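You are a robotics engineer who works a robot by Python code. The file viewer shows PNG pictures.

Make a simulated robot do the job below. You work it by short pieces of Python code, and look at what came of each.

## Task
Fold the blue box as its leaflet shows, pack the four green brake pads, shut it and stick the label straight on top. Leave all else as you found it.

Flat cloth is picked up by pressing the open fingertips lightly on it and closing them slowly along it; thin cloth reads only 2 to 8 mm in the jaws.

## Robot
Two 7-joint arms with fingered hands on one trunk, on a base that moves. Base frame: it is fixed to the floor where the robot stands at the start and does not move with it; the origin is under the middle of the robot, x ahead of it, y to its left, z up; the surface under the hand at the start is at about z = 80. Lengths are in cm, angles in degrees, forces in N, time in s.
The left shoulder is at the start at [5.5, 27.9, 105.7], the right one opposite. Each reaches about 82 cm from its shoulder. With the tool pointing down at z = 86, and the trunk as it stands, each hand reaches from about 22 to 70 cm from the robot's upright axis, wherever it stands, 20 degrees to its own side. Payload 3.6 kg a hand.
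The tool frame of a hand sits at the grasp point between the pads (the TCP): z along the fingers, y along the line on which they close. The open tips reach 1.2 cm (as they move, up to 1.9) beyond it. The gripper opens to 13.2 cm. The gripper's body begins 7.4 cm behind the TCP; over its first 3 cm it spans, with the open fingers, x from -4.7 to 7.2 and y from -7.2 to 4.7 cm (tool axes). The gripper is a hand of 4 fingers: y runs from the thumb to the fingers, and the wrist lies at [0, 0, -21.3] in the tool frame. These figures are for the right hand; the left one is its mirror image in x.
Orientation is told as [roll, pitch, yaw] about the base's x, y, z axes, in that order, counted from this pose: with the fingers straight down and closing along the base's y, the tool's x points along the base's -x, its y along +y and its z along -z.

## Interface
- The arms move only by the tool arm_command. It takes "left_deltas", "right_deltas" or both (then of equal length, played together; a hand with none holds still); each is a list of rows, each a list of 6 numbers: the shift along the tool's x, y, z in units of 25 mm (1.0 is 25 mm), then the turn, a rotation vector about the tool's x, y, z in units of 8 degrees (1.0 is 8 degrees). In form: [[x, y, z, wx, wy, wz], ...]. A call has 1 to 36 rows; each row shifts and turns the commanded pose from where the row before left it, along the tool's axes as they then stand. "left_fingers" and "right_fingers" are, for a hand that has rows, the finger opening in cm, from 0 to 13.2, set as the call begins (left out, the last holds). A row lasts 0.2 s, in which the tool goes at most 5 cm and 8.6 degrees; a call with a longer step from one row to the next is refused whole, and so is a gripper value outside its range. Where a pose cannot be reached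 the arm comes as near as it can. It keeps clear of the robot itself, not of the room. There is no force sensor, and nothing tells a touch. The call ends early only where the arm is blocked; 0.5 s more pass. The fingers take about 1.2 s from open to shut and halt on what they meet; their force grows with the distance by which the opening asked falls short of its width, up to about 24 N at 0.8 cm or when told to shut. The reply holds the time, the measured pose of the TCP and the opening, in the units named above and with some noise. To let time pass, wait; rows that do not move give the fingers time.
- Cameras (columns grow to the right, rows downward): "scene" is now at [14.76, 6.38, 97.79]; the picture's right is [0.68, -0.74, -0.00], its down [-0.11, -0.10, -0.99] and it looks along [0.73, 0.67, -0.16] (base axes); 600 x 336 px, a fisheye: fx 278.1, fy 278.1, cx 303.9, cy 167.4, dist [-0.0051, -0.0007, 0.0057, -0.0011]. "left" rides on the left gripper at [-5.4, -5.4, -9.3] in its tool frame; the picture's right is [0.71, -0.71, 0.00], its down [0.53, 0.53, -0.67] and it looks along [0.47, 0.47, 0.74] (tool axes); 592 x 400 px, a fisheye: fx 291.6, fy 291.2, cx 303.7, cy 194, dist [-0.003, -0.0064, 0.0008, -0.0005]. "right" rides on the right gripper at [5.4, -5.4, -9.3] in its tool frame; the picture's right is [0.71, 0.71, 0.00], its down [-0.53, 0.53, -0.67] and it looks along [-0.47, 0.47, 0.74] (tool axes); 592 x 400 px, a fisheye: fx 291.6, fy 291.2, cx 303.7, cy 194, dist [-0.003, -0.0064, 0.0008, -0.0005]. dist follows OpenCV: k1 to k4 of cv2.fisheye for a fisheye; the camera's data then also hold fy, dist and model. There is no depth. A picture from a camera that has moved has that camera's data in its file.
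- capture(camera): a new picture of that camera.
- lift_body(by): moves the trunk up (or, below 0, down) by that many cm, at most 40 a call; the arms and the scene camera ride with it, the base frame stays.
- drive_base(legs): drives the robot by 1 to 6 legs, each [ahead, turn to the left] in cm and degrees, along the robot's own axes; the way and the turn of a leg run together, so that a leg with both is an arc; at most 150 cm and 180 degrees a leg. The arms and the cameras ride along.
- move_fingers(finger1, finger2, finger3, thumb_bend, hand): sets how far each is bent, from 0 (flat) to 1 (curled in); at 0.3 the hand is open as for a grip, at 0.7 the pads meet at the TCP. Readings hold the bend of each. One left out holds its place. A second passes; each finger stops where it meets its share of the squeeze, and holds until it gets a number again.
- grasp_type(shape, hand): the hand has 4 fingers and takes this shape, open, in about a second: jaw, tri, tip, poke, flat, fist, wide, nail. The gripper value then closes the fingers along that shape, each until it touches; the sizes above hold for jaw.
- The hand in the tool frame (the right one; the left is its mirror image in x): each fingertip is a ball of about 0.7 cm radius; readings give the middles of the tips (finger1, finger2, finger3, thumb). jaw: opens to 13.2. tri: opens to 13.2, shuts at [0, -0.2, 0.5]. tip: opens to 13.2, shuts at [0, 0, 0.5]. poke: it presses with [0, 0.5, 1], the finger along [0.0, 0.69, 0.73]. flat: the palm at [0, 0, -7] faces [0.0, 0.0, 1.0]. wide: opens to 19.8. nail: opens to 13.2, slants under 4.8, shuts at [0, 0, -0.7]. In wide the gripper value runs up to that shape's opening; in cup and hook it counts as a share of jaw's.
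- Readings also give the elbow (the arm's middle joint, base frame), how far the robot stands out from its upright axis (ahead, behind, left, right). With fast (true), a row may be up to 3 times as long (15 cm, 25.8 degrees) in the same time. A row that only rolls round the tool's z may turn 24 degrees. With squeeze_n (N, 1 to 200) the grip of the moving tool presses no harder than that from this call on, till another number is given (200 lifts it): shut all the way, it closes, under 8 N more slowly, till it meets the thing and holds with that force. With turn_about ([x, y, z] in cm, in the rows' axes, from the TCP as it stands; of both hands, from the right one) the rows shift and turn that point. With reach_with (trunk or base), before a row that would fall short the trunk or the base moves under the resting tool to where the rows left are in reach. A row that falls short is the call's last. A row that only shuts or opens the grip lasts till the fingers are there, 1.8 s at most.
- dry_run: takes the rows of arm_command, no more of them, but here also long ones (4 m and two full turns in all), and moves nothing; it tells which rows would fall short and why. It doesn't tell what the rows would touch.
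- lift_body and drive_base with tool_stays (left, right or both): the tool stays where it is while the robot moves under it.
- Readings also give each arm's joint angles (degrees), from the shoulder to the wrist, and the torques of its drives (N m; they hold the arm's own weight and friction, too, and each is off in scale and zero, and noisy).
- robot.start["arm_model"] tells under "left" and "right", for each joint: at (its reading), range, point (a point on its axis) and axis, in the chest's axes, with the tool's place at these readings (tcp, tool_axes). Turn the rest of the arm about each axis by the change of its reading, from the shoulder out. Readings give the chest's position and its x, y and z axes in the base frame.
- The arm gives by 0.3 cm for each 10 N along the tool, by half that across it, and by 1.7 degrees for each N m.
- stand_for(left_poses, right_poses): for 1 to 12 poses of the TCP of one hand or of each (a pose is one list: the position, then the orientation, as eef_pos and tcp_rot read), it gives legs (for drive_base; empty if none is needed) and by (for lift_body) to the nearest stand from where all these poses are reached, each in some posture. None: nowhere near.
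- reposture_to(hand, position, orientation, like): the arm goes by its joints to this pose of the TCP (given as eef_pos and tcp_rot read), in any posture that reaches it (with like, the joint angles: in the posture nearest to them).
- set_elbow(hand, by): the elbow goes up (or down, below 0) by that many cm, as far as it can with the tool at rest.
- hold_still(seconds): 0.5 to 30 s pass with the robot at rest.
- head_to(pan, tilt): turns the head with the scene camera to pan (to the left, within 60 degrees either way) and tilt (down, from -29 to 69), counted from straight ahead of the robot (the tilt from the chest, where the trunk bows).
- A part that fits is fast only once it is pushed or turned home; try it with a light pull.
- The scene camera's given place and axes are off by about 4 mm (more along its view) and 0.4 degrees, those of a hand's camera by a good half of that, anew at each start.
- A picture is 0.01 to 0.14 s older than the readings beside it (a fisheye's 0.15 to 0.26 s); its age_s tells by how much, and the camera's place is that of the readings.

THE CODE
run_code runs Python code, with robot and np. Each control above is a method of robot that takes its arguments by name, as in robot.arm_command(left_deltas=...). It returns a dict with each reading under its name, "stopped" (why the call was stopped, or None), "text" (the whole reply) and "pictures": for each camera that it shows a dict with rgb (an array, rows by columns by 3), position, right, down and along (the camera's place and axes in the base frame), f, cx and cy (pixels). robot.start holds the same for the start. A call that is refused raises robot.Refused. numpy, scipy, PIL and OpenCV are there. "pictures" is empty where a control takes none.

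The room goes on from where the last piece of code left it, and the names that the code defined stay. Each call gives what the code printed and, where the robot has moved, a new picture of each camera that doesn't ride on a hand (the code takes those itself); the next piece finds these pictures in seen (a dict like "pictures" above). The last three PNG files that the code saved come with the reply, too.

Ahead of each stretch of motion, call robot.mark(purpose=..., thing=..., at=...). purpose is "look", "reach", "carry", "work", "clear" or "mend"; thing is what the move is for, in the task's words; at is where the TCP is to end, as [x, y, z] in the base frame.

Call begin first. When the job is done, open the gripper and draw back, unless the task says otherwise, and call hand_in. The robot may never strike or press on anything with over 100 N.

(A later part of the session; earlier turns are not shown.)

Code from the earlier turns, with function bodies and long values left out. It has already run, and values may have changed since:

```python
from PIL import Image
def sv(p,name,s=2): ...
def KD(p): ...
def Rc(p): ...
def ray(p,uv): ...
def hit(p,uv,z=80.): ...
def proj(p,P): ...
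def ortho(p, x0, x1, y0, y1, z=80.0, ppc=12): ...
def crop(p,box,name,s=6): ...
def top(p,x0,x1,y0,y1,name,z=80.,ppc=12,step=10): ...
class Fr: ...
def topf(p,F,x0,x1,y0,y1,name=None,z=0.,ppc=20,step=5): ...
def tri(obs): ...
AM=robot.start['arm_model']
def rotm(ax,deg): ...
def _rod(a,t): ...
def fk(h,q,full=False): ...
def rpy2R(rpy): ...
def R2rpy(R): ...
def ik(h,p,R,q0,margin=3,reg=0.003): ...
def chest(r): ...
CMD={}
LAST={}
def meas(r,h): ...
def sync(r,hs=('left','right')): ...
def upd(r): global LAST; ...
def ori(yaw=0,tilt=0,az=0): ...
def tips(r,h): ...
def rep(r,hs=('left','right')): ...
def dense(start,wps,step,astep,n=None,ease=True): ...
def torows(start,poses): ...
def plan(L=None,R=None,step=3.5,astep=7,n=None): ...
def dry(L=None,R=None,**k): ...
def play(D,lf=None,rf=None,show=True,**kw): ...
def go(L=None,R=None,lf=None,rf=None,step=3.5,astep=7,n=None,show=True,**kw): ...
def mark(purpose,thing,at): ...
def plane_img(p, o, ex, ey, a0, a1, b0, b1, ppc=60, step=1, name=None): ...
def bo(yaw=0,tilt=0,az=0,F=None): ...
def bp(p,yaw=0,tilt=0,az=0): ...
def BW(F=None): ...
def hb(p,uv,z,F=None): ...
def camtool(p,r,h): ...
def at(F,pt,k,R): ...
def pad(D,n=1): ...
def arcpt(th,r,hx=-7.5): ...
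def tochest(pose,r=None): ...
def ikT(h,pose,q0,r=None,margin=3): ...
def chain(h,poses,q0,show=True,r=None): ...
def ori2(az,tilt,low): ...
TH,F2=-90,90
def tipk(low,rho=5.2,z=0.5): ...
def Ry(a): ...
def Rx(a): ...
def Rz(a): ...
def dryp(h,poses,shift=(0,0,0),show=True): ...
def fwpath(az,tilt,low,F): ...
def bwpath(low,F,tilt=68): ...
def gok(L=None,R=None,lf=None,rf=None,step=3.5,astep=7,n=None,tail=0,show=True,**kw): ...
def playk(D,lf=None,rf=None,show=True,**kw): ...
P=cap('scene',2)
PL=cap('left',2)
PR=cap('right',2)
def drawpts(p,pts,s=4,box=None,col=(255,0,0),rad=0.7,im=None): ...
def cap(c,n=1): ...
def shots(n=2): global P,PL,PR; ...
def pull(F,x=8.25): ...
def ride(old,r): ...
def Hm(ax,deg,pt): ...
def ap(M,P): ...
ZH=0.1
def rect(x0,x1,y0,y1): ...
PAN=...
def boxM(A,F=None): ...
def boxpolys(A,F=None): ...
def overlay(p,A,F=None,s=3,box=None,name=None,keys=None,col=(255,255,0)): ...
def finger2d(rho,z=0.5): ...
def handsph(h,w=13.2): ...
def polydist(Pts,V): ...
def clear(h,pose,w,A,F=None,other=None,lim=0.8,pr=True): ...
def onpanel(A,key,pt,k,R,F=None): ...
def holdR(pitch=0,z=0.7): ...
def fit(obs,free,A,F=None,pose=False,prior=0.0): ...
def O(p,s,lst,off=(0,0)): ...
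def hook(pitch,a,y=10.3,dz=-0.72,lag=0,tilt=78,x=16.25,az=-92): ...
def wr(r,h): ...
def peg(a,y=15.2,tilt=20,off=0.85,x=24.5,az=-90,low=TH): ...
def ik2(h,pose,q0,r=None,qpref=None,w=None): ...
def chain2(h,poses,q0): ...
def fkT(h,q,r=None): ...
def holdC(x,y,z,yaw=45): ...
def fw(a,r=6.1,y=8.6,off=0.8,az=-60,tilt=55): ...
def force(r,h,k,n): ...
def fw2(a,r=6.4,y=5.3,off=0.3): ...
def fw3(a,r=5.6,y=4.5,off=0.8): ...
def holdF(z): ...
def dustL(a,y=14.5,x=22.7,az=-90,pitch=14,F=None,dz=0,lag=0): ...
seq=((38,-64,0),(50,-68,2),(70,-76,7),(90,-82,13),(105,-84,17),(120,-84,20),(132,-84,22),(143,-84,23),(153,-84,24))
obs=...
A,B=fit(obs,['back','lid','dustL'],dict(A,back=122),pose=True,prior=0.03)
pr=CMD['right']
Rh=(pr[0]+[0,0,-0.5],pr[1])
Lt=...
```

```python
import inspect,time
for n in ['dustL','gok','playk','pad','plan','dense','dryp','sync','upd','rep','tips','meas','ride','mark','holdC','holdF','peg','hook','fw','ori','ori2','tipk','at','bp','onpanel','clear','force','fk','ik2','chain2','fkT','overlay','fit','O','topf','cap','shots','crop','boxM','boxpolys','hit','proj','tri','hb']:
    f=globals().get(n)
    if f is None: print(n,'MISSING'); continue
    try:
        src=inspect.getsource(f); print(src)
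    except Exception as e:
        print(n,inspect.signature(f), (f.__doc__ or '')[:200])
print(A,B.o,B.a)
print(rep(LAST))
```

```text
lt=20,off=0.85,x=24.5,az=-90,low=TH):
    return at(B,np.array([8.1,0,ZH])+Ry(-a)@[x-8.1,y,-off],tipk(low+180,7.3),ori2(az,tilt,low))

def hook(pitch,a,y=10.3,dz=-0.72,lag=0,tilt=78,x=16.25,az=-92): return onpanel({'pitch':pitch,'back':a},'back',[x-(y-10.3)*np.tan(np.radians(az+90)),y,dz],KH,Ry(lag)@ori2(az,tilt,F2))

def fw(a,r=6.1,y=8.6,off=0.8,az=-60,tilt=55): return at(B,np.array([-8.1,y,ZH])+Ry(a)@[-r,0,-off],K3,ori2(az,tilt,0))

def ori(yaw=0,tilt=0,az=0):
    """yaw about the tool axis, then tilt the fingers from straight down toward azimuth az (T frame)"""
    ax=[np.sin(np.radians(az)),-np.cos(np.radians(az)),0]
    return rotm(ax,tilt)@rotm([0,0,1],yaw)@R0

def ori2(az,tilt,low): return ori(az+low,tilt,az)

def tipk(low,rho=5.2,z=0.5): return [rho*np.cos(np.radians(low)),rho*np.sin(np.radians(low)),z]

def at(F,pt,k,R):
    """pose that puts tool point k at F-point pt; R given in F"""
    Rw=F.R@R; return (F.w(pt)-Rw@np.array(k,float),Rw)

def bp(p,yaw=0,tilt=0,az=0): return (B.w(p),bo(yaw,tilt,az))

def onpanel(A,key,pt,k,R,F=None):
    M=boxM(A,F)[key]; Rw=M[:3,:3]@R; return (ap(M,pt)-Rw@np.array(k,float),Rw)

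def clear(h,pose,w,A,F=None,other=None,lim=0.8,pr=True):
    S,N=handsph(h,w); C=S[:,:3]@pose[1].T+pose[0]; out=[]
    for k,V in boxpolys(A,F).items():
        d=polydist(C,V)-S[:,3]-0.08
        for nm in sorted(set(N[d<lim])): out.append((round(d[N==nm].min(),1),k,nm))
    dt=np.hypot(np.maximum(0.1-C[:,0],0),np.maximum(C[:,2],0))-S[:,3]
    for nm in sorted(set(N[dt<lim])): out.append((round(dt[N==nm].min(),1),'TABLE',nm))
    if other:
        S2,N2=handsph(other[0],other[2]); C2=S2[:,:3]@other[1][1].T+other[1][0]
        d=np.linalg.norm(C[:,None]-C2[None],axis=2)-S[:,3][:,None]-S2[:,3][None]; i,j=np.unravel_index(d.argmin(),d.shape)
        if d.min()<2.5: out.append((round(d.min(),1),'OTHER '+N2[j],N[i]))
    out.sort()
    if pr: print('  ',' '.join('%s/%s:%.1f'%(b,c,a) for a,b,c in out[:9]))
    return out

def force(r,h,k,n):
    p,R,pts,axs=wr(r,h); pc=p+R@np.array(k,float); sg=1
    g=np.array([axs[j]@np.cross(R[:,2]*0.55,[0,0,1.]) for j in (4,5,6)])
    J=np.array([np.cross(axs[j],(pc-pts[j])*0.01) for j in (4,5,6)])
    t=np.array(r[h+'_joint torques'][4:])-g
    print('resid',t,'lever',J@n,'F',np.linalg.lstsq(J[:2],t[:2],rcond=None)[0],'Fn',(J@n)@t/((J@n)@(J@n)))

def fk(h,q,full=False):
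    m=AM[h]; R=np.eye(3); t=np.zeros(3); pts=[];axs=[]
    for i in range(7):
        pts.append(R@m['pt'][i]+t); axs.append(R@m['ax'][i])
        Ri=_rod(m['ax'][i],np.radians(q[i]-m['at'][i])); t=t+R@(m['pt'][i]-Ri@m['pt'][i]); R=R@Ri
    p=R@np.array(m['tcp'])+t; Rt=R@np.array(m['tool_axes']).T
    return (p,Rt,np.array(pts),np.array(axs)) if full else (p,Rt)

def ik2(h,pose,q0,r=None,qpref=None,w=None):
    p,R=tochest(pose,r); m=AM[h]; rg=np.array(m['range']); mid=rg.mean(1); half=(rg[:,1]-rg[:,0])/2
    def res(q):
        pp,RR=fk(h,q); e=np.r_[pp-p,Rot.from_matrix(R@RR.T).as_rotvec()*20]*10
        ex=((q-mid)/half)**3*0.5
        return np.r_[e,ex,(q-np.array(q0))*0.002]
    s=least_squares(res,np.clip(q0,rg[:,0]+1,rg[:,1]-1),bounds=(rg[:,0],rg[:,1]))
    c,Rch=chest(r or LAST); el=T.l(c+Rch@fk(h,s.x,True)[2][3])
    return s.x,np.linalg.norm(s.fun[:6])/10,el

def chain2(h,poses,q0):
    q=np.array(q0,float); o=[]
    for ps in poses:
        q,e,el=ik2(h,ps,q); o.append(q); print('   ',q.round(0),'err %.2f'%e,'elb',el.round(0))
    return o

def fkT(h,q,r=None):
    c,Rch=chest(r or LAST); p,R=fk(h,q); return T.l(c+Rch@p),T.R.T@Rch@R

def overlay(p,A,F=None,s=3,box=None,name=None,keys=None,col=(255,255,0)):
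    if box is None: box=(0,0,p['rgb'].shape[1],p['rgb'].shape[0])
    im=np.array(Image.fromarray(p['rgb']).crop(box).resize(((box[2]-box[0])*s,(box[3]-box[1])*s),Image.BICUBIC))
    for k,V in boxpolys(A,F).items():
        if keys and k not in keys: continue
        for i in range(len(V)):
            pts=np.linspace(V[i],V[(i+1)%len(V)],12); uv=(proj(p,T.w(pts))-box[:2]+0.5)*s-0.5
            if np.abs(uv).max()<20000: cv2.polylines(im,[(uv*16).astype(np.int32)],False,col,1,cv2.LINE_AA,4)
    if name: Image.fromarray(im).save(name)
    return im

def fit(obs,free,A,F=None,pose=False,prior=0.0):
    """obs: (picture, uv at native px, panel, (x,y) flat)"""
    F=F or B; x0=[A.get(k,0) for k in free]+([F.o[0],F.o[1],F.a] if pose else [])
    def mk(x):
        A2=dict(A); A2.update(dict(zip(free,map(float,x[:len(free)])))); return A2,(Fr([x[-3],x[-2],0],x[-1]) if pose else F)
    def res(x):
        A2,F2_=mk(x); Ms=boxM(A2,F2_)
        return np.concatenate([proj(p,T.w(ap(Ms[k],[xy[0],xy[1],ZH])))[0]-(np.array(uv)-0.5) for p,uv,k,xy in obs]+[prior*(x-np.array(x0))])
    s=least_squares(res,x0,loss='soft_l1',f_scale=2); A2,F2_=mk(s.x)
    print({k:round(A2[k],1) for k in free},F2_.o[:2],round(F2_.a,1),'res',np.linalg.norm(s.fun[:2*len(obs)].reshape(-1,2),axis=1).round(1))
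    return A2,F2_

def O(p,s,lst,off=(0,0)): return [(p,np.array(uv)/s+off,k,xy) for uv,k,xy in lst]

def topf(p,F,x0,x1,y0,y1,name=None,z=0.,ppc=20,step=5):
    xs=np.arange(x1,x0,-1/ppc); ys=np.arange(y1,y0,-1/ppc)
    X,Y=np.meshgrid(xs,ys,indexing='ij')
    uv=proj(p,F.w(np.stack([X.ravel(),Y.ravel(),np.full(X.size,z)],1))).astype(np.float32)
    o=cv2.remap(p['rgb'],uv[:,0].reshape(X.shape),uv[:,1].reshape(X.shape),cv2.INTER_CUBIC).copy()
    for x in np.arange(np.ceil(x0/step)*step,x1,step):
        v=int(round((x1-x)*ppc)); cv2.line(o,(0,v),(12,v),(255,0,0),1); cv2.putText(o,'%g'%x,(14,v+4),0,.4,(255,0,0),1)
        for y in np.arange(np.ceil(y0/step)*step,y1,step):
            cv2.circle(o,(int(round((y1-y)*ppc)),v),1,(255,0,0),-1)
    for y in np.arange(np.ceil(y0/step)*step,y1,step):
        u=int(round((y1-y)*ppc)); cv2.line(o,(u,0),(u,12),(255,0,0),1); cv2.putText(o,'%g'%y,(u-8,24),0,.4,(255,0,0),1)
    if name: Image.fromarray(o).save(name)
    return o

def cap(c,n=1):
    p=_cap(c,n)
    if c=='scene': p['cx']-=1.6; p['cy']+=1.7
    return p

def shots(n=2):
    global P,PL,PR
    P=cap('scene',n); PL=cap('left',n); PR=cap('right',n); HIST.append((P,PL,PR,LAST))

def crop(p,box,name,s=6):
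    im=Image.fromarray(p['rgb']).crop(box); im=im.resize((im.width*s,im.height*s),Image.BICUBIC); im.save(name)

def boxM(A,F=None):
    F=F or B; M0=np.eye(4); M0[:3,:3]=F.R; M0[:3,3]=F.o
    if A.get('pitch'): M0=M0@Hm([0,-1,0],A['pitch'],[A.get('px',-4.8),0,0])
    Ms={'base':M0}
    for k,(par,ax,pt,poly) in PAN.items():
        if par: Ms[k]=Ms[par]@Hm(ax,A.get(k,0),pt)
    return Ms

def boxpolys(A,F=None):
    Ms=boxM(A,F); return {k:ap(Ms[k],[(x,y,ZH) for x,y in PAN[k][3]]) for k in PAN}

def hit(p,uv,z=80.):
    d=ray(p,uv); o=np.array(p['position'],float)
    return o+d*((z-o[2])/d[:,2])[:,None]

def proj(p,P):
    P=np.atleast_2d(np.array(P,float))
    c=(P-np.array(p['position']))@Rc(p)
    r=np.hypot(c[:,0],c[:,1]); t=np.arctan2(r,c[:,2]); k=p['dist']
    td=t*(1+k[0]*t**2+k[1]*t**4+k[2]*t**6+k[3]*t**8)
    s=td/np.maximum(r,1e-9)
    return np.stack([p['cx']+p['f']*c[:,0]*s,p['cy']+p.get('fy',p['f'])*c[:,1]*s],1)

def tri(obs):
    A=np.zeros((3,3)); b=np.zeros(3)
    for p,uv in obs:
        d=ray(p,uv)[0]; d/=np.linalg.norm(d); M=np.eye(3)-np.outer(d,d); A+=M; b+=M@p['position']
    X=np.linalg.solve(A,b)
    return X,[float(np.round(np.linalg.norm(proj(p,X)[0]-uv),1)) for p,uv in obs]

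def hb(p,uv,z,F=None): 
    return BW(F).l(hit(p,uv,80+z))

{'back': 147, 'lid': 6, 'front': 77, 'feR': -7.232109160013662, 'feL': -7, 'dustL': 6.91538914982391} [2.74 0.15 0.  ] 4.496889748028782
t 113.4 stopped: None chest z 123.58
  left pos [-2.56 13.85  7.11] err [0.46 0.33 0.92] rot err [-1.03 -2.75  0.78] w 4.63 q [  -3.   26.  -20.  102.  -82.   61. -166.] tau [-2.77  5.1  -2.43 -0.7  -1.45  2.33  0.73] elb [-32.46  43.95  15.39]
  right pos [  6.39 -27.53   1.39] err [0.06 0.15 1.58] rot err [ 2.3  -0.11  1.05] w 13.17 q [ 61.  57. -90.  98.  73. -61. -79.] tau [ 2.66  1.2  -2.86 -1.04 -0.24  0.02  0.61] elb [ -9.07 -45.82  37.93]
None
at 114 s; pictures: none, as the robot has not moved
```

```python
print(PAN)
shots(2)
sv(P,'s.png',2) if False else None
overlay(P,A,B,2,name='s.png')
```

```text
{'base': (None, None, None, [(-8.1, -12.4), (8.1, -12.4), (8.1, 12.4), (-8.1, 12.4)]), 'front': ('base', [0, 1, 0], [-8.1, 0, 0.1], [(-15.6, -12.1), (-8.1, -12.1), (-8.1, 12.1), (-15.6, 12.1)]), 'back': ('base', [0, -1, 0], [8.1, 0, 0.1], [(8.1, -12.1), (15.6, -12.1), (15.6, 12.1), (8.1, 12.1)]), 'lid': ('back', [0, -1, 0], [15.6, 0, 0.1], [(15.6, -11.3), (31.3, -11.3), (31.3, 11.3), (15.6, 11.3)]), 'tuck': ('lid', [0, -1, 0], [31.3, 0, 0.1], [(31.3, -10.85), (36.8, -10.85), (38.1, -9.5), (38.1, 9.5), (36.8, 10.85), (31.3, 10.85)]), 'feL': ('front', [1, 0, 0], [0, 12.1, 0.1], [(-8.4, 12.1), (-8.4, 19.5), (-8.8, 19.85), (-13.8, 19.85), (-15.0, 17.5), (-15.35, 12.1)]), 'beL': ('back', [1, 0, 0], [0, 12.1, 0.1], [(8.4, 12.1), (8.4, 19.5), (8.8, 19.85), (13.8, 19.85), (15.0, 17.5), (15.35, 12.1)]), 'dustL': ('lid', [1, 0, 0], [0, 11.3, 0.1], [(15.9, 11.3), (16.3, 12.6), (17.6, 14.3), (19.8, 16.1), (22.7, 17.85), (28.6, 17.85), (30.6, 11.3)]), 'outL': ('base', [1, 0, 0], [0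, 12.4, 0.1], [(-8.05, 12.4), (8.05, 12.4), (8.05, 19.85), (-8.05, 19.85)]), 'topL': ('outL', [1, 0, 0], [0, 19.85, 0.1], [(-7.75, 19.85), (7.75, 19.85), (7.75, 20.65), (-7.75, 20.65)]), 'inL': ('topL', [1, 0, 0], [0, 20.65, 0.1], [(-7.75, 20.65), (7.75, 20.65), (7.55, 27.8), (-7.55, 27.8)]), 'feR': ('front', [-1, 0, 0], [0, -12.1, 0.1], [(-8.4, -12.1), (-8.4, -19.5), (-8.8, -19.85), (-13.8, -19.85), (-15.0, -17.5), (-15.35, -12.1)]), 'beR': ('back', [-1, 0, 0], [0, -12.1, 0.1], [(8.4, -12.1), (8.4, -19.5), (8.8, -19.85), (13.8, -19.85), (15.0, -17.5), (15.35, -12.1)]), 'dustR': ('lid', [-1, 0, 0], [0, -11.3, 0.1], [(15.9, -11.3), (16.3, -12.6), (17.6, -14.3), (19.8, -16.1), (22.7, -17.85), (28.6, -17.85), (30.6, -11.3)]), 'outR': ('base', [-1, 0, 0], [0, -12.4, 0.1], [(-8.05, -12.4), (8.05, -12.4), (8.05, -19.85), (-8.05, -19.85)]), 'topR': ('outR', [-1, 0, 0], [0, -19.85, 0.1], [(-7.75, -19.85), (7.75, -19.85), (7.75, -20.65), (-7.75, -20.65)]), 'inR': ('topR', [-1, 0, 0], [0, -20.65, 0.1], [(-7.75, -20.65), (7.75, -20.65), (7.55, -27.8), (-7.55, -27.8)])}
at 116 s; pictures: s.png
```

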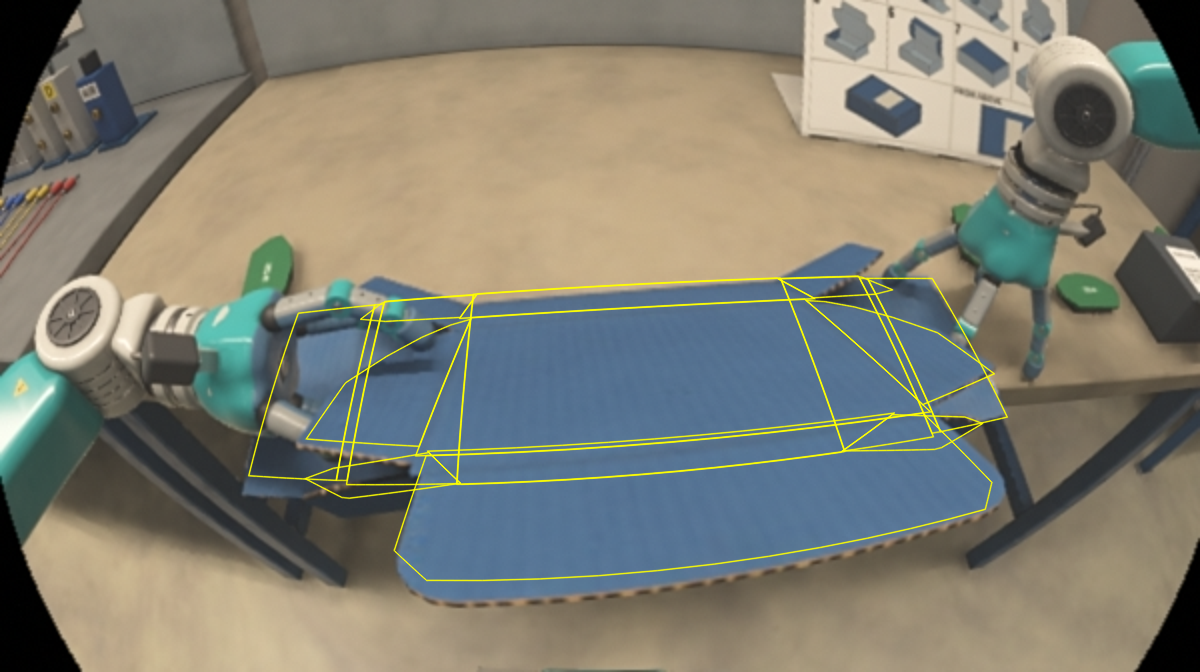

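```python
W=[dustL(a,az=-88,lag=l,x=22.2,y=13.3,pitch=15) for a,l in ((146,23),(136,16),(120,14),(105,12),(90,8),(80,6))]
for w in W: print(w[0].round(1))
print(dryp('left',W))
chain2('left',W,LAST['left_joint angles'])
```

```text
[-1.9 13.6  8.1]
[-0.4 13.7 10. ]
[ 2.7 14.  12.4]
[ 6.1 14.2 13.8]
[ 9.7 14.5 14.3]
[12.2 14.7 14.1]
every row is in reach
True
    [  -0.   28.  -22.  103.  -82.   60. -158.] err 0.00 elb [-31.  45.  16.]
    [   3.   30.  -22.  104.  -81.   59. -152.] err 0.00 elb [-29.  46.  16.]
    [   9.   33.  -23.  102.  -78.   58. -135.] err 0.00 elb [-26.  47.  18.]
    [  16.   35.  -25.   97.  -73.   57. -122.] err 0.00 elb [-22.  47.  19.]
    [  23.   35.  -28.   89.  -68.   57. -114.] err 0.00 elb [-19.  47.  21.]
    [  27.   35.  -30.   83.  -64.   57. -109.] err 0.00 elb [-17.  47.  22.]
at 116 s; pictures: scene
```

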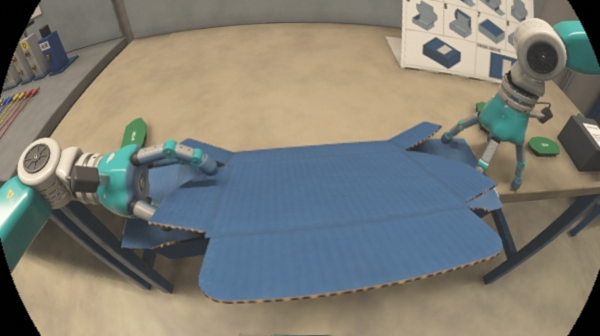

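```python
mark('work','back wall of the blue box',W[-1][0])
r=gok(L=W,step=3.0,astep=7,tail=1)
shots(2)
A['back']=78
overlay(P,A,B,2,name='s.png')
Image.fromarray(PL['rgb']).resize((1184,800),Image.BICUBIC).save('l.png')
Image.fromarray(PR['rgb']).resize((1184,800),Image.BICUBIC).save('r.png')
```

```text
t 118.8 stopped: None chest z 123.62
  left pos [12.19 14.82 14.26] err [0.03 0.11 0.14] rot err [-0.12 -0.17  0.  ] w 4.63 q [  24.   28.  -19.   83.  -76.   66. -105.] tau [10.66  5.41  2.93  4.69  0.49 -0.1  -0.13] elb [-17.58  43.57  19.15]
  right pos [  6.49 -27.44   1.36] err [0.15 0.23 1.55] rot err [ 2.31 -0.25  1.05] w 13.18 q [ 61.  57. -90.  98.  73. -61. -79.] tau [ 2.18  1.72 -3.04 -1.22 -0.57 -0.27  0.57] elb [ -9.13 -45.73  37.98]
at 119 s; pictures: scene, s.png, l.png, r.png
```

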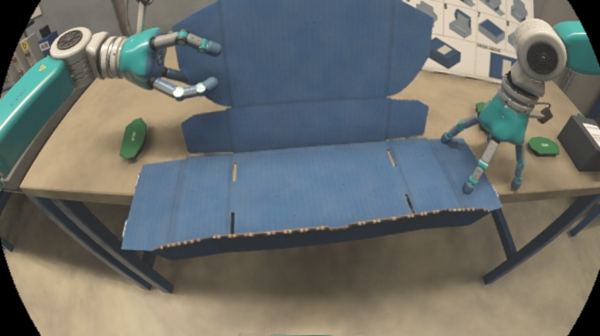

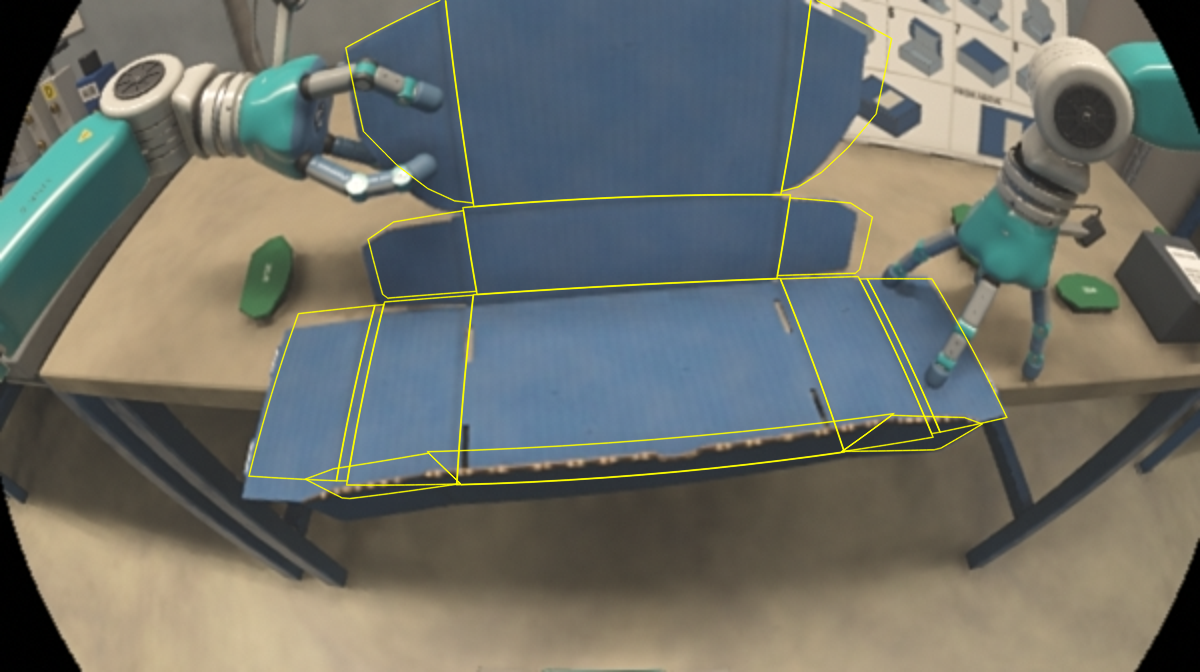

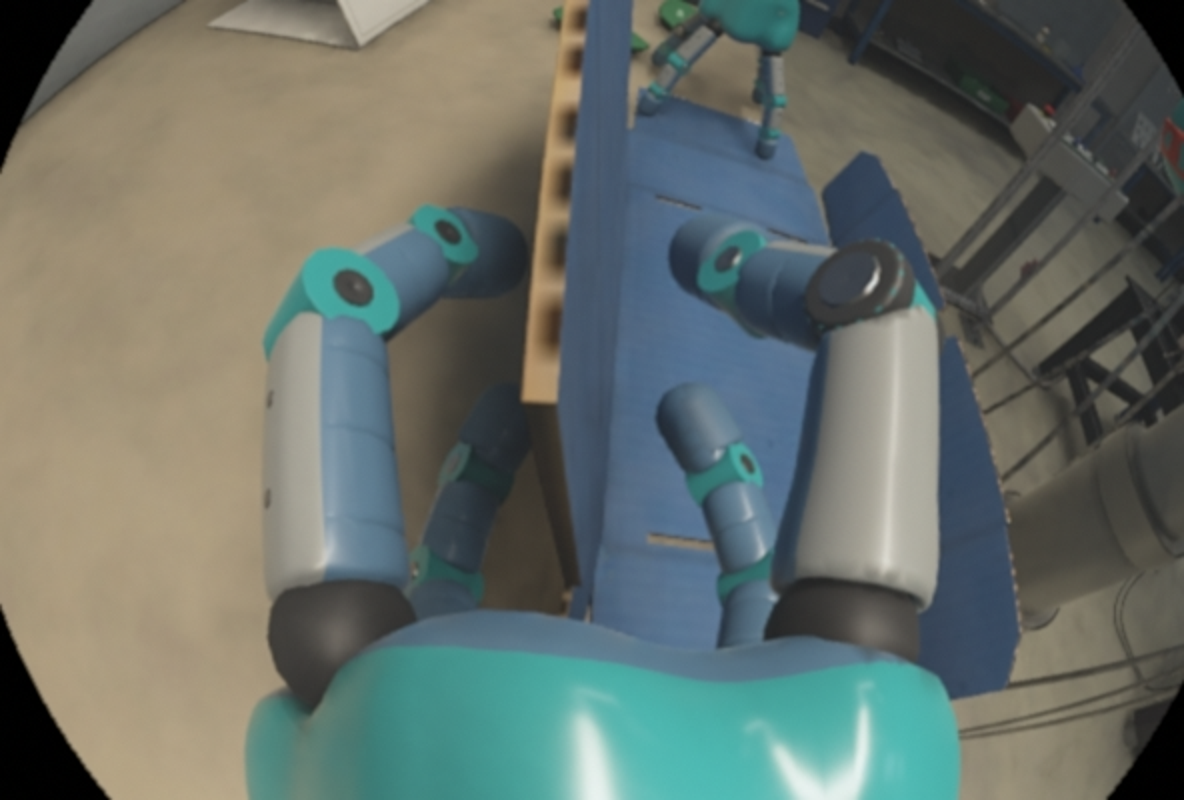

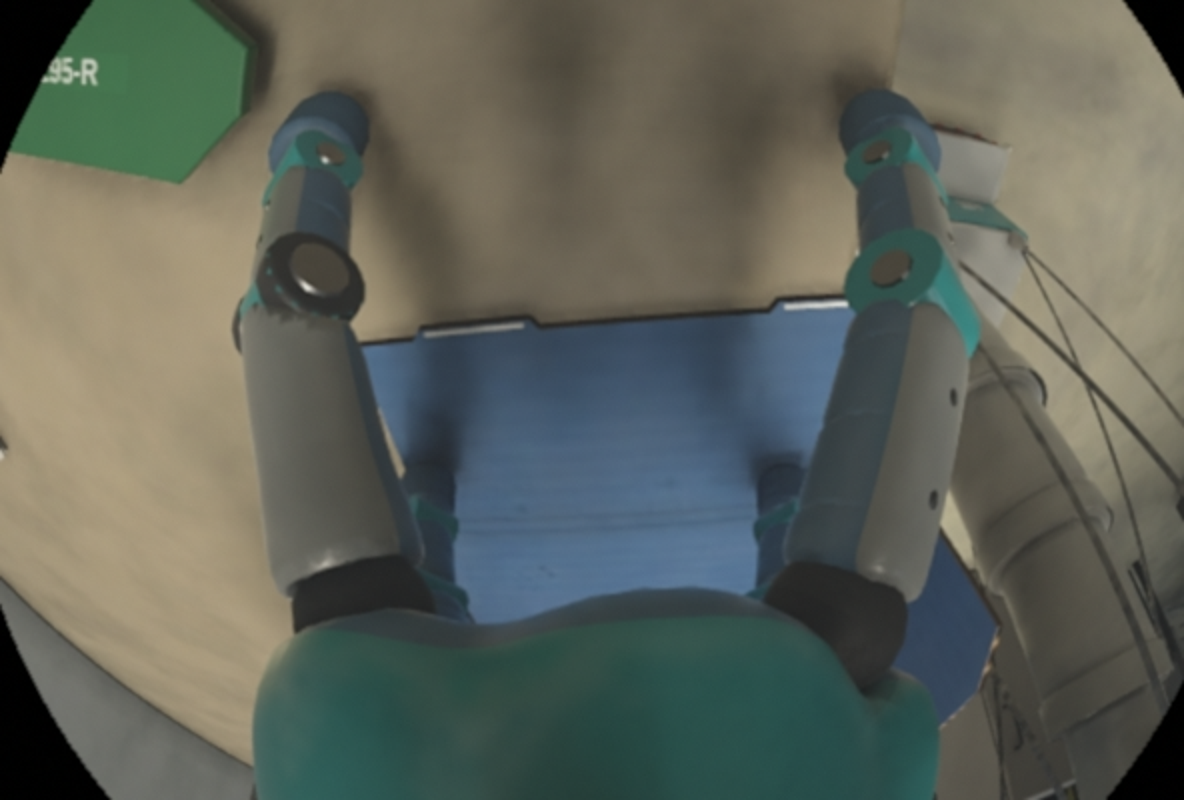

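```python
shots(4)
crop(P,(110,80,310,270),'a.png',6)
crop(P,(320,80,520,270),'b.png',6)
```

```text
at 119 s; pictures: a.png, b.png
```

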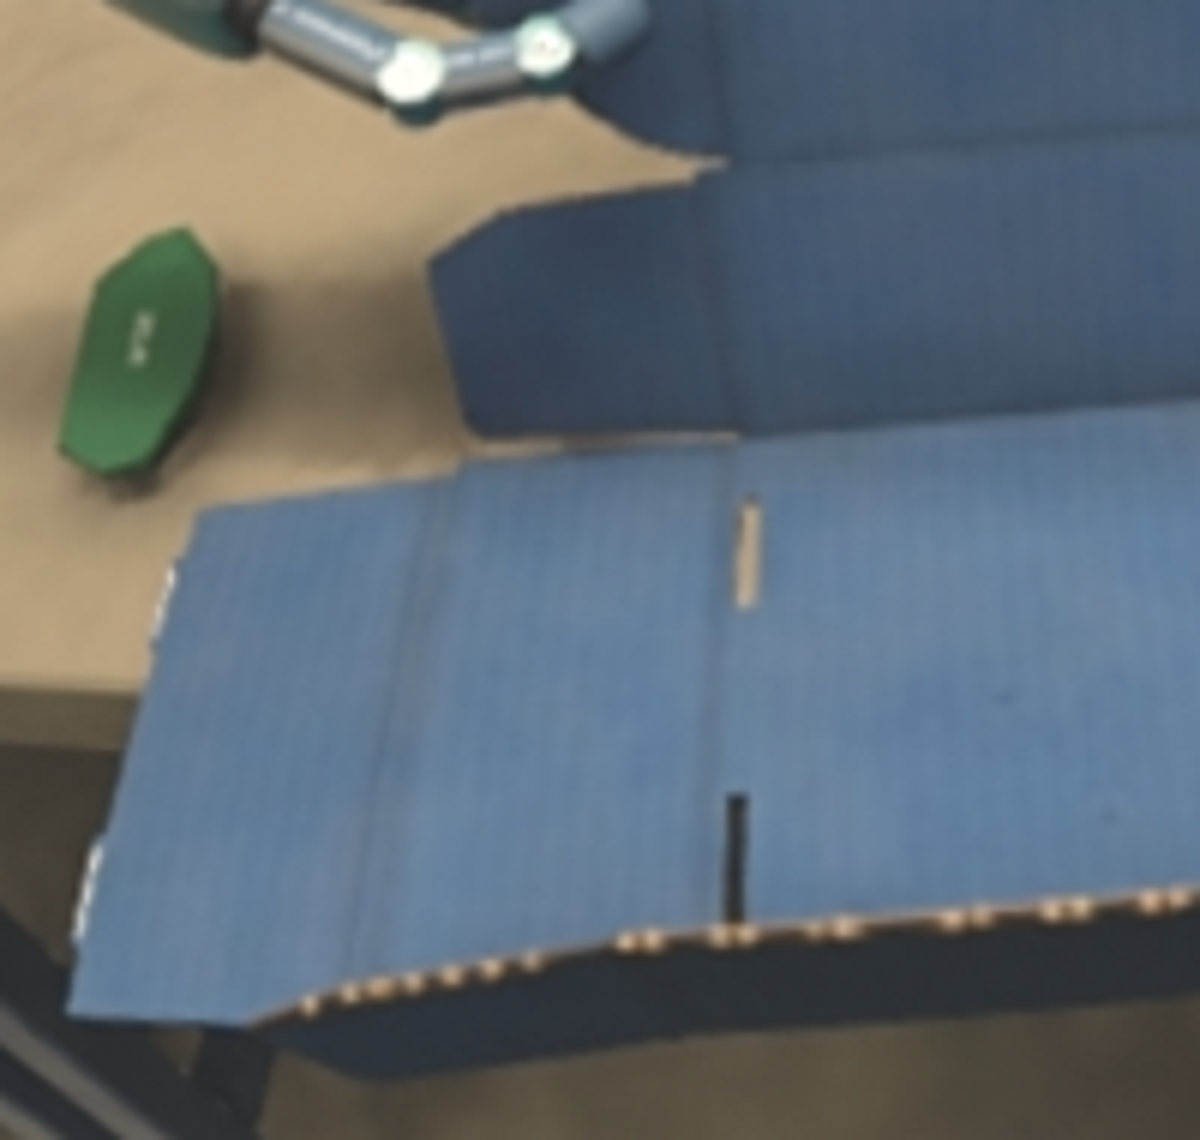

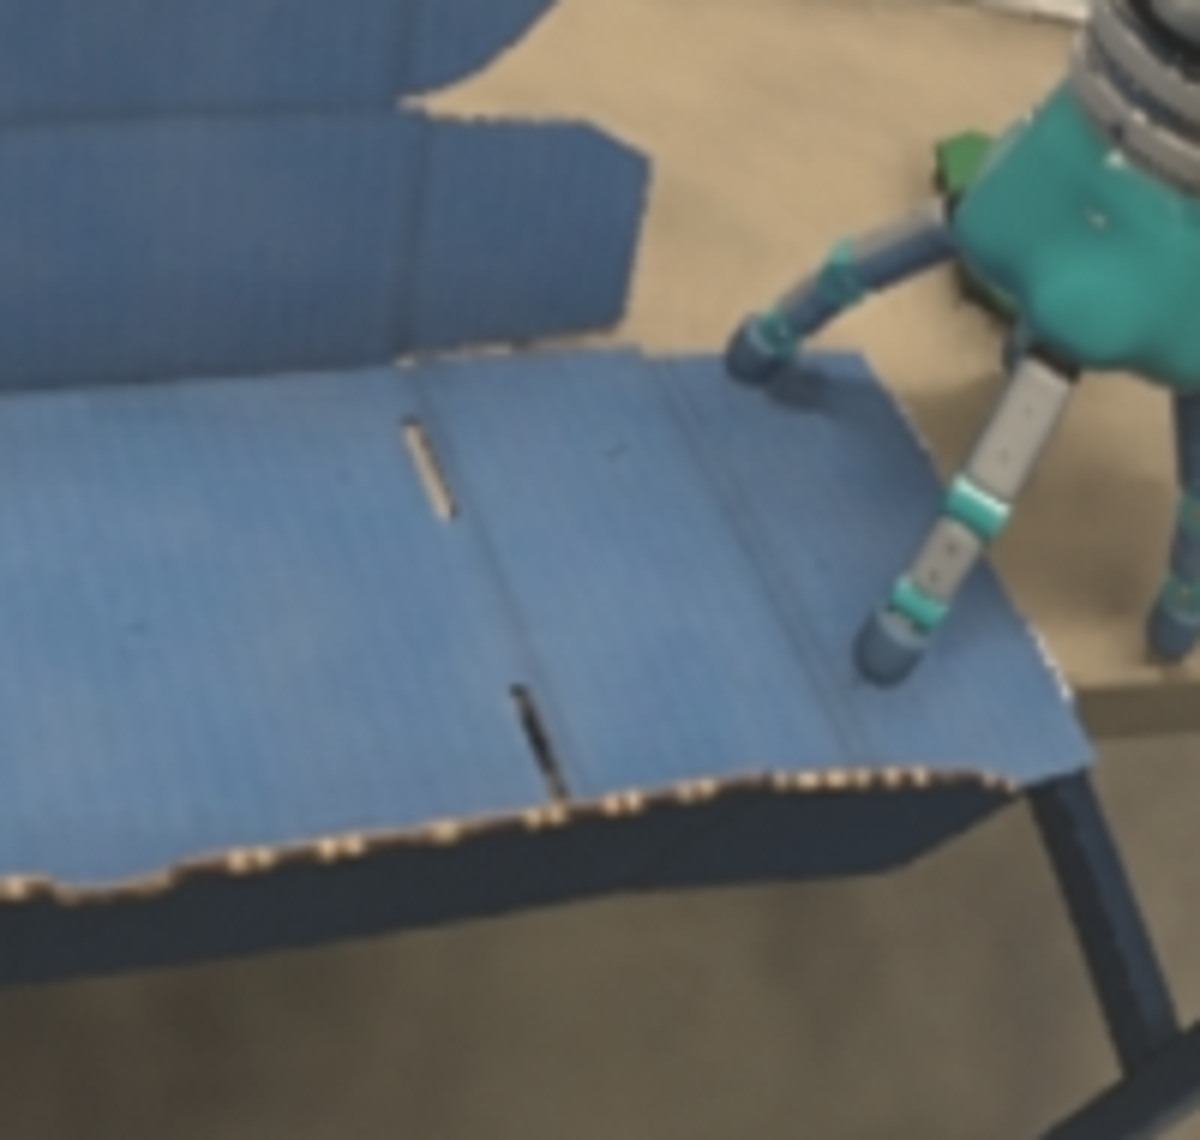

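```python
ob=O(P,6,[((197,512),'inL',(7.55,27.8)),((68,1015),'inL',(-7.55,27.8)),((460,462),'outL',(8.05,19.85)),((480,437),'beL',(8.4,19.5)),((428,265),'beL',(13.8,19.85)),((500,212),'beL',(15,17.5)),((695,180),'beL',(15.35,12.1)),((725,160),'dustL',(15.9,11.3)),((738,438),'base',(8.1,12.1)),((248,1025),'feL',(-13.8,19.85)),((365,1082),'feL',(-8.6,19.7))],(110,80))+O(P,6,[((862,353),'inR',(7.55,-27.8)),((1095,762),'inR',(-7.55,-27.8)),((640,346),'outR',(8.05,-19.85)),((620,328),'beR',(8.4,-19.5)),((652,162),'beR',(13.8,-19.85)),((588,122),'beR',(15,-17.5)),((428,118),'beR',(15.35,-12.1)),((402,103),'dustR',(15.9,-11.3)),((1020,787),'feR',(-13.8,-19.85)),((895,872),'feR',(-8.6,-19.7)),((950,772),'feR',(-15,-17.5))],(320,80))
A2,B2=fit(ob,['back','front','beL','beR','feL','feR'],A,B,pose=True)
A3,B3=fit(ob,['back','front','beL','beR','feL','feR','outL','outR'],A,B,pose=True,prior=0.02)
overlay(P,A2,B2,2,name='s.png')
```

```text
{'back': 76.6, 'front': 79.2, 'beL': -7.0, 'beR': -6.5, 'feL': -8.1, 'feR': -7.7} [1.95 0.46] 6.5 res [0.7 0.1 1.  0.1 1.8 1.4 0.4 0.5 0.9 1.  0.2 0.9 0.8 1.2 1.2 1.2 1.5 0.4 0.7 0.9 0.3 3.7]
{'back': 76.4, 'front': 79.2, 'beL': -7.1, 'beR': -6.8, 'feL': -8.1, 'feR': -7.4, 'outL': 0.0, 'outR': 0.7} [1.93 0.48] 6.4 res [0.7 0.2 0.9 0.1 1.8 1.4 0.4 0.5 0.8 1.2 0.3 0.7 0.6 0.9 1.3 1.1 1.4 0.4 0.7 0.8 0.3 3.7]
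at 119 s; pictures: s.png
```

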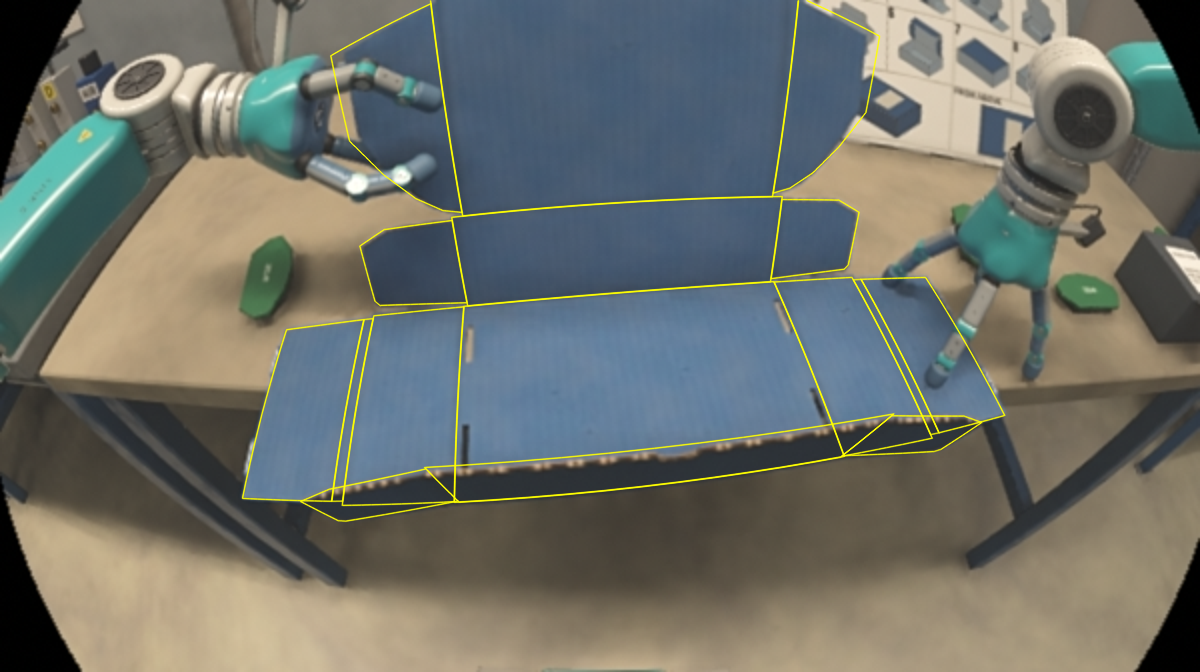

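```python
A,B=A2,B2
def tipdir(R,w,d):
    """tool point of the fingertip whose radial direction (in the frame of R) is nearest to d"""
    rho=w/2+0.7; K=[np.array([rho*c,rho*s,0.5]) for c,s in ((1,0),(0,1),(-1,0),(0,-1))]
    return max(K,key=lambda k:(R@k)@np.array(d,float))
def earpt(s,f,e,r=5.8,z=3.2,aw=None):
    aw=aw or (A['back'] if f>0 else A['front']); e=np.radians(e)
    hx=f*(8.1+z/np.tan(np.radians(aw)))
    return np.array([hx,s*12.1,z])+r*np.array([-f*np.sin(e),s*np.cos(e),0])+0.78*np.array([f*np.cos(e),s*np.sin(e),0])
def pegat(s,f,pt,yaw,w=12,tilt=0,az=None):
    R=ori(yaw,tilt,-90*s if az is None else az); return at(B,pt,tipdir(R,w,[f,-s,0]),R)
def camdir(h,R): return (R@np.array([-1 if h=='left' else 1,-1,0])/2**.5).round(2)
q0=LAST['left_joint angles']
print(np.array(AM['left']['range']).round(0).tolist())
print('now cam',camdir('left',B.R.T@CMD['left'][1]))
for yaw in (45,135,-135,-45):
    print('yaw',yaw,'cam',camdir('left',ori(yaw)))
    Ws=[pegat(1,1,earpt(1,1,e),yaw) for e in (-25,90,155)]+[pegat(1,-1,earpt(1,-1,e),yaw) for e in (-25,90,155)]+[holdC(1.2,5.5,1,yaw)]
    chain2('left',Ws,q0)
```

```text
[[-66.0, 170.0], [-23.0, 147.0], [-147.0, 147.0], [2.0, 144.0], [-164.0, 164.0], [-115.0, 115.0], [-172.0, 172.0]]
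now cam [ 0.28 -0.25  0.93]
yaw 45 cam [1. 0. 0.]
    [  61.   46.  -82.   98. -110.   71.   28.] err 0.00 elb [-6. 47. 35.]
    [  67.   42.  -94.  113. -115.   69.   51.] err 0.00 elb [-4. 44. 37.]
    [  73.   32.  -96.  101. -108.   66.   50.] err 0.00 elb [-2. 38. 37.]
    [  63.   49.  -96.  126. -123.   70.   58.] err 0.00 elb [-7. 48. 36.]
    [  69.   42.  -94.  106. -110.   66.   45.] err 0.00 elb [-4. 44. 38.]
    [  73.   32.  -97.  104. -110.   66.   54.] err 0.00 elb [-2. 38. 37.]
    [  73.   19.  -97.   86. -106.   64.   48.] err 0.00 elb [-2. 32. 35.]
yaw 135 cam [0. 1. 0.]
    [  57.   45.  -76.   98. -112.   75.  117.] err 0.00 elb [-7. 47. 33.]
    [  59.   42.  -84.  113. -118.   76.  137.] err 0.00 elb [-6. 45. 33.]
    [  66.   32.  -88.  101. -112.   73.  137.] err 0.00 elb [-3. 39. 34.]
    [  50.   49.  -82.  126. -126.   80.  141.] err 0.00 elb [-10.  49.  31.]
    [  62.   42.  -85.  106. -114.   73.  132.] err 0.00 elb [-5. 45. 35.]
    [  65.   32.  -88.  104. -114.   75.  140.] err 0.00 elb [-4. 40. 34.]
    [  68.   19.  -90.   86. -111.   70.  136.] err 0.00 elb [-3. 32. 33.]
yaw -135 cam [-1. -0.  0.]
    [  69.   46.  -93.   98. -104.   63. -149.] err 0.00 elb [-5. 46. 39.]
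    [  73.   41. -101.  113. -113.   63. -126.] err 0.00 elb [-3. 43. 39.]
    [  77.   31. -101.  101. -105.   62. -129.] err 0.00 elb [-1. 37. 39.]
    [  68.   48. -103.  126. -123.   66. -118.] err 0.00 elb [-6. 47. 38.]
    [  74.   41. -101.  106. -108.   61. -133.] err 0.00 elb [-3. 43. 40.]
    [  77.   31. -102.  104. -107.   62. -125.] err 0.00 elb [-1. 37. 39.]
    [  76.   18. -101.   86. -103.   61. -131.] err 0.00 elb [-1. 31. 37.]
yaw -45 cam [-0. -1.  0.]
    [  62.   46.  -84.   98. -109.   70.  -61.] err 0.00 elb [-6. 47. 36.]
    [  67.   42.  -94.  113. -115.   68.  -39.] err 0.00 elb [-4. 44. 37.]
    [  73.   32.  -96.  101. -108.   66.  -40.] err 0.00 elb [-2. 38. 37.]
    [  63.   49.  -97.  126. -123.   70.  -32.] err 0.00 elb [-7. 48. 36.]
    [  69.   42.  -94.  106. -110.   66.  -45.] err 0.00 elb [-4. 44. 38.]
    [  73.   32.  -97.  104. -110.   66.  -36.] err 0.00 elb [-2. 38. 37.]
    [  73.   19.  -97.   86. -106.   64.  -42.] err 0.00 elb [-2. 32. 35.]
at 119 s; pictures: none, as the robot has not moved
```

```python
YL=-135
Bold=Fr([2.74,0.15,0],4.5)
w0=dustL(78,az=-88,lag=5,x=22.2,y=22,pitch=17,F=Bold)
pre=pegat(1,1,[12.6,21.5,5.2],YL); st=pegat(1,1,earpt(1,1,-24),YL)
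WL=[w0,pre,st]
DL=dense(CMD['left'],WL,3.5,7,dense(CMD['left'],WL,3.5,7))
print(len(DL))
for i,p in enumerate(DL):
    print(i,B.l(p[0]).round(1),end=''); clear('left',p,min(12,4.5+i*2.2),A,B,lim=1.5)
print(dryp('left',DL))
WR=[(CMD['right'][0]+[0,0,2.2],CMD['right'][1]),holdC(1.2,-22,3.2),holdC(1.2,-7,3.2),holdC(1.2,-4.5,2.0),holdC(1.2,-4.5,0.3)]
for p in WR: clear('right',p,13.2,A,B,lim=1.5)
print(dryp('right',WR))
```

```text
22
0 [12.1 16.4 14.1]   dustL/thdist:-0.7 dustL/f3dist:-0.3 dustL/thmid:-0.2 dustL/thprox:-0.0 dustL/f3mid:0.9
1 [12.4 19.8 14.1]   dustL/thdist:-0.3 dustL/thmid:0.4
2 [12.4 21.8 13.8]   dustL/thdist:1.5
3 [12.2 22.  13.4]   
4 [11.9 22.3 12.9]   
5 [11.6 22.6 12.4]   
6 [11.4 22.8 12. ]   
7 [11.1 23.1 11.5]   
8 [10.9 23.3 11.1]   
9 [10.6 23.6 10.6]   
10 [10.3 23.8 10.1]   dustL/f1dist:1.0 dustL/f1mid:1.4
11 [10.1 24.1  9.7]   dustL/f1dist:0.5 dustL/f1mid:0.5
12 [ 9.8 24.3  9.2]   dustL/f1mid:0.2 dustL/f1dist:0.3
13 [ 9.6 24.6  8.7]   dustL/f1mid:0.9 dustL/f1dist:1.0
14 [ 9.3 24.8  8.3]   
15 [ 9.  25.1  7.8]   
16 [ 8.8 25.3  7.4]   
17 [ 8.5 25.6  6.9]   
18 [ 8.3 25.8  6.4]   
19 [ 8.  26.1  6. ]   
20 [ 7.7 24.9  5.1]   beL/f2dist:1.4
21 [ 7.2 21.8  3.7]   beL/f2mid:0.1 beL/f2prox:0.1 dustL/palm:1.1
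every row is in reach
True
   inR/f2dist:0.3 inR/f3dist:0.3 TABLE/f2dist:0.5 TABLE/f3dist:0.5 TABLE/f1dist:1.2 TABLE/thdist:1.2
   
   
   base/f1dist:0.6 base/f2dist:0.6 base/f3dist:0.6 base/thdist:0.6 TABLE/f3dist:0.8 TABLE/thdist:0.8 TABLE/f1dist:1.1 back/f3dist:1.2 back/thdist:1.2
   TABLE/f3dist:-0.7 TABLE/thdist:-0.7 base/f1dist:-0.5 base/f2dist:-0.5 base/f3dist:-0.5 base/thdist:-0.5 TABLE/f1dist:0.3 base/f1mid:0.4 base/f2mid:0.4
every row is in reach
True
at 119 s; pictures: scene
```

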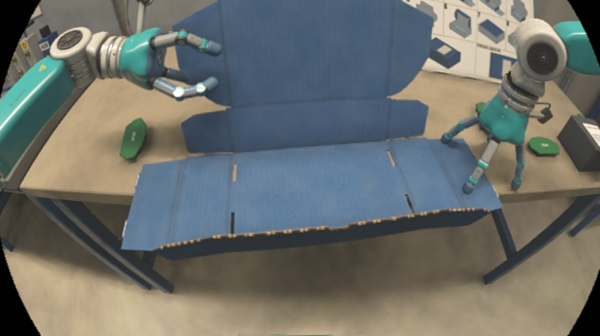

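```python
A.update(lid=2,dustL=0)
w0=dustL(77,az=-88,lag=3,x=22.2,y=23.5,pitch=19,F=Bold)
pre=pegat(1,1,[12.8,22.5,5.2],YL,13.2); st=pegat(1,1,[12.3,18.4,3.2],YL,13.2)
n=23
DL=dense(CMD['left'],[w0,pre,st],3.5,7,n)
for i,p in enumerate(DL):
    o=clear('left',p,min(13.2,4.5+i*2.2),A,B,lim=1.0,pr=False)
    if o: print(i,o[:3])
# the right hand keeps its hold for the first rows, then crosses to the base
DR=[CMD['right']]*2+dense(CMD['right'],[(CMD['right'][0]+[0,0,2.3],CMD['right'][1])],3.5,7,2)
DR+=dense(DR[-1],[holdC(1.2,-22,3.3),holdC(1.2,-8,3.3),holdC(1.2,-4.5,2.3)],3.5,7,13)
DR+=dense(DR[-1],[holdC(1.2,-4.5,0.3)],3.5,7,n-len(DR))
print(len(DL),len(DR))
mark('reach','back-left ear of the blue box',st[0])
r=playk(pad({'left':DL,'right':DR},1),lf=13.2)
shots(2)
overlay(P,A,B,2,name='s.png')
Image.fromarray(PL['rgb']).resize((1184,800),Image.BICUBIC).save('l.png')
Image.fromarray(PR['rgb']).resize((1184,800),Image.BICUBIC).save('r.png')
```

```text
0 [(np.float64(0.2), 'dustL', np.str_('thdist')), (np.float64(0.6), 'dustL', np.str_('f3dist'))]
1 [(np.float64(0.6), 'dustL', np.str_('thdist'))]
10 [(np.float64(1.0), 'dustL', np.str_('f1dist'))]
11 [(np.float64(0.6), 'dustL', np.str_('f1dist'))]
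22 [(np.float64(0.4), 'beL', np.str_('f2mid')), (np.float64(0.7), 'beL', np.str_('f2prox'))]
23 23
t 124.8 stopped: None chest z 123.43
  left pos [ 6.47 24.79  3.8 ] err [0.08 0.11 0.1 ] rot err [-0.5   0.01  0.12] w 13.1 q [  40.   41.  -52.   99. -124.   90. -163.] tau [11.71  5.4   3.91  3.08  0.06  0.09 -0.12] elb [-11.88  47.2   26.34]
  right pos [ 3.72 -3.83  1.27] err [0.06 0.04 0.97] rot err [ 0.03 -0.28  0.02] w 13.17 q [ 67.  25. -89.  90.  69. -71. -59.] tau [ 7.43  0.65 -0.42 -0.55 -0.43  0.71  0.1 ] elb [ -3.01 -29.93  32.99]
at 125 s; pictures: scene, s.png, l.png, r.png
```

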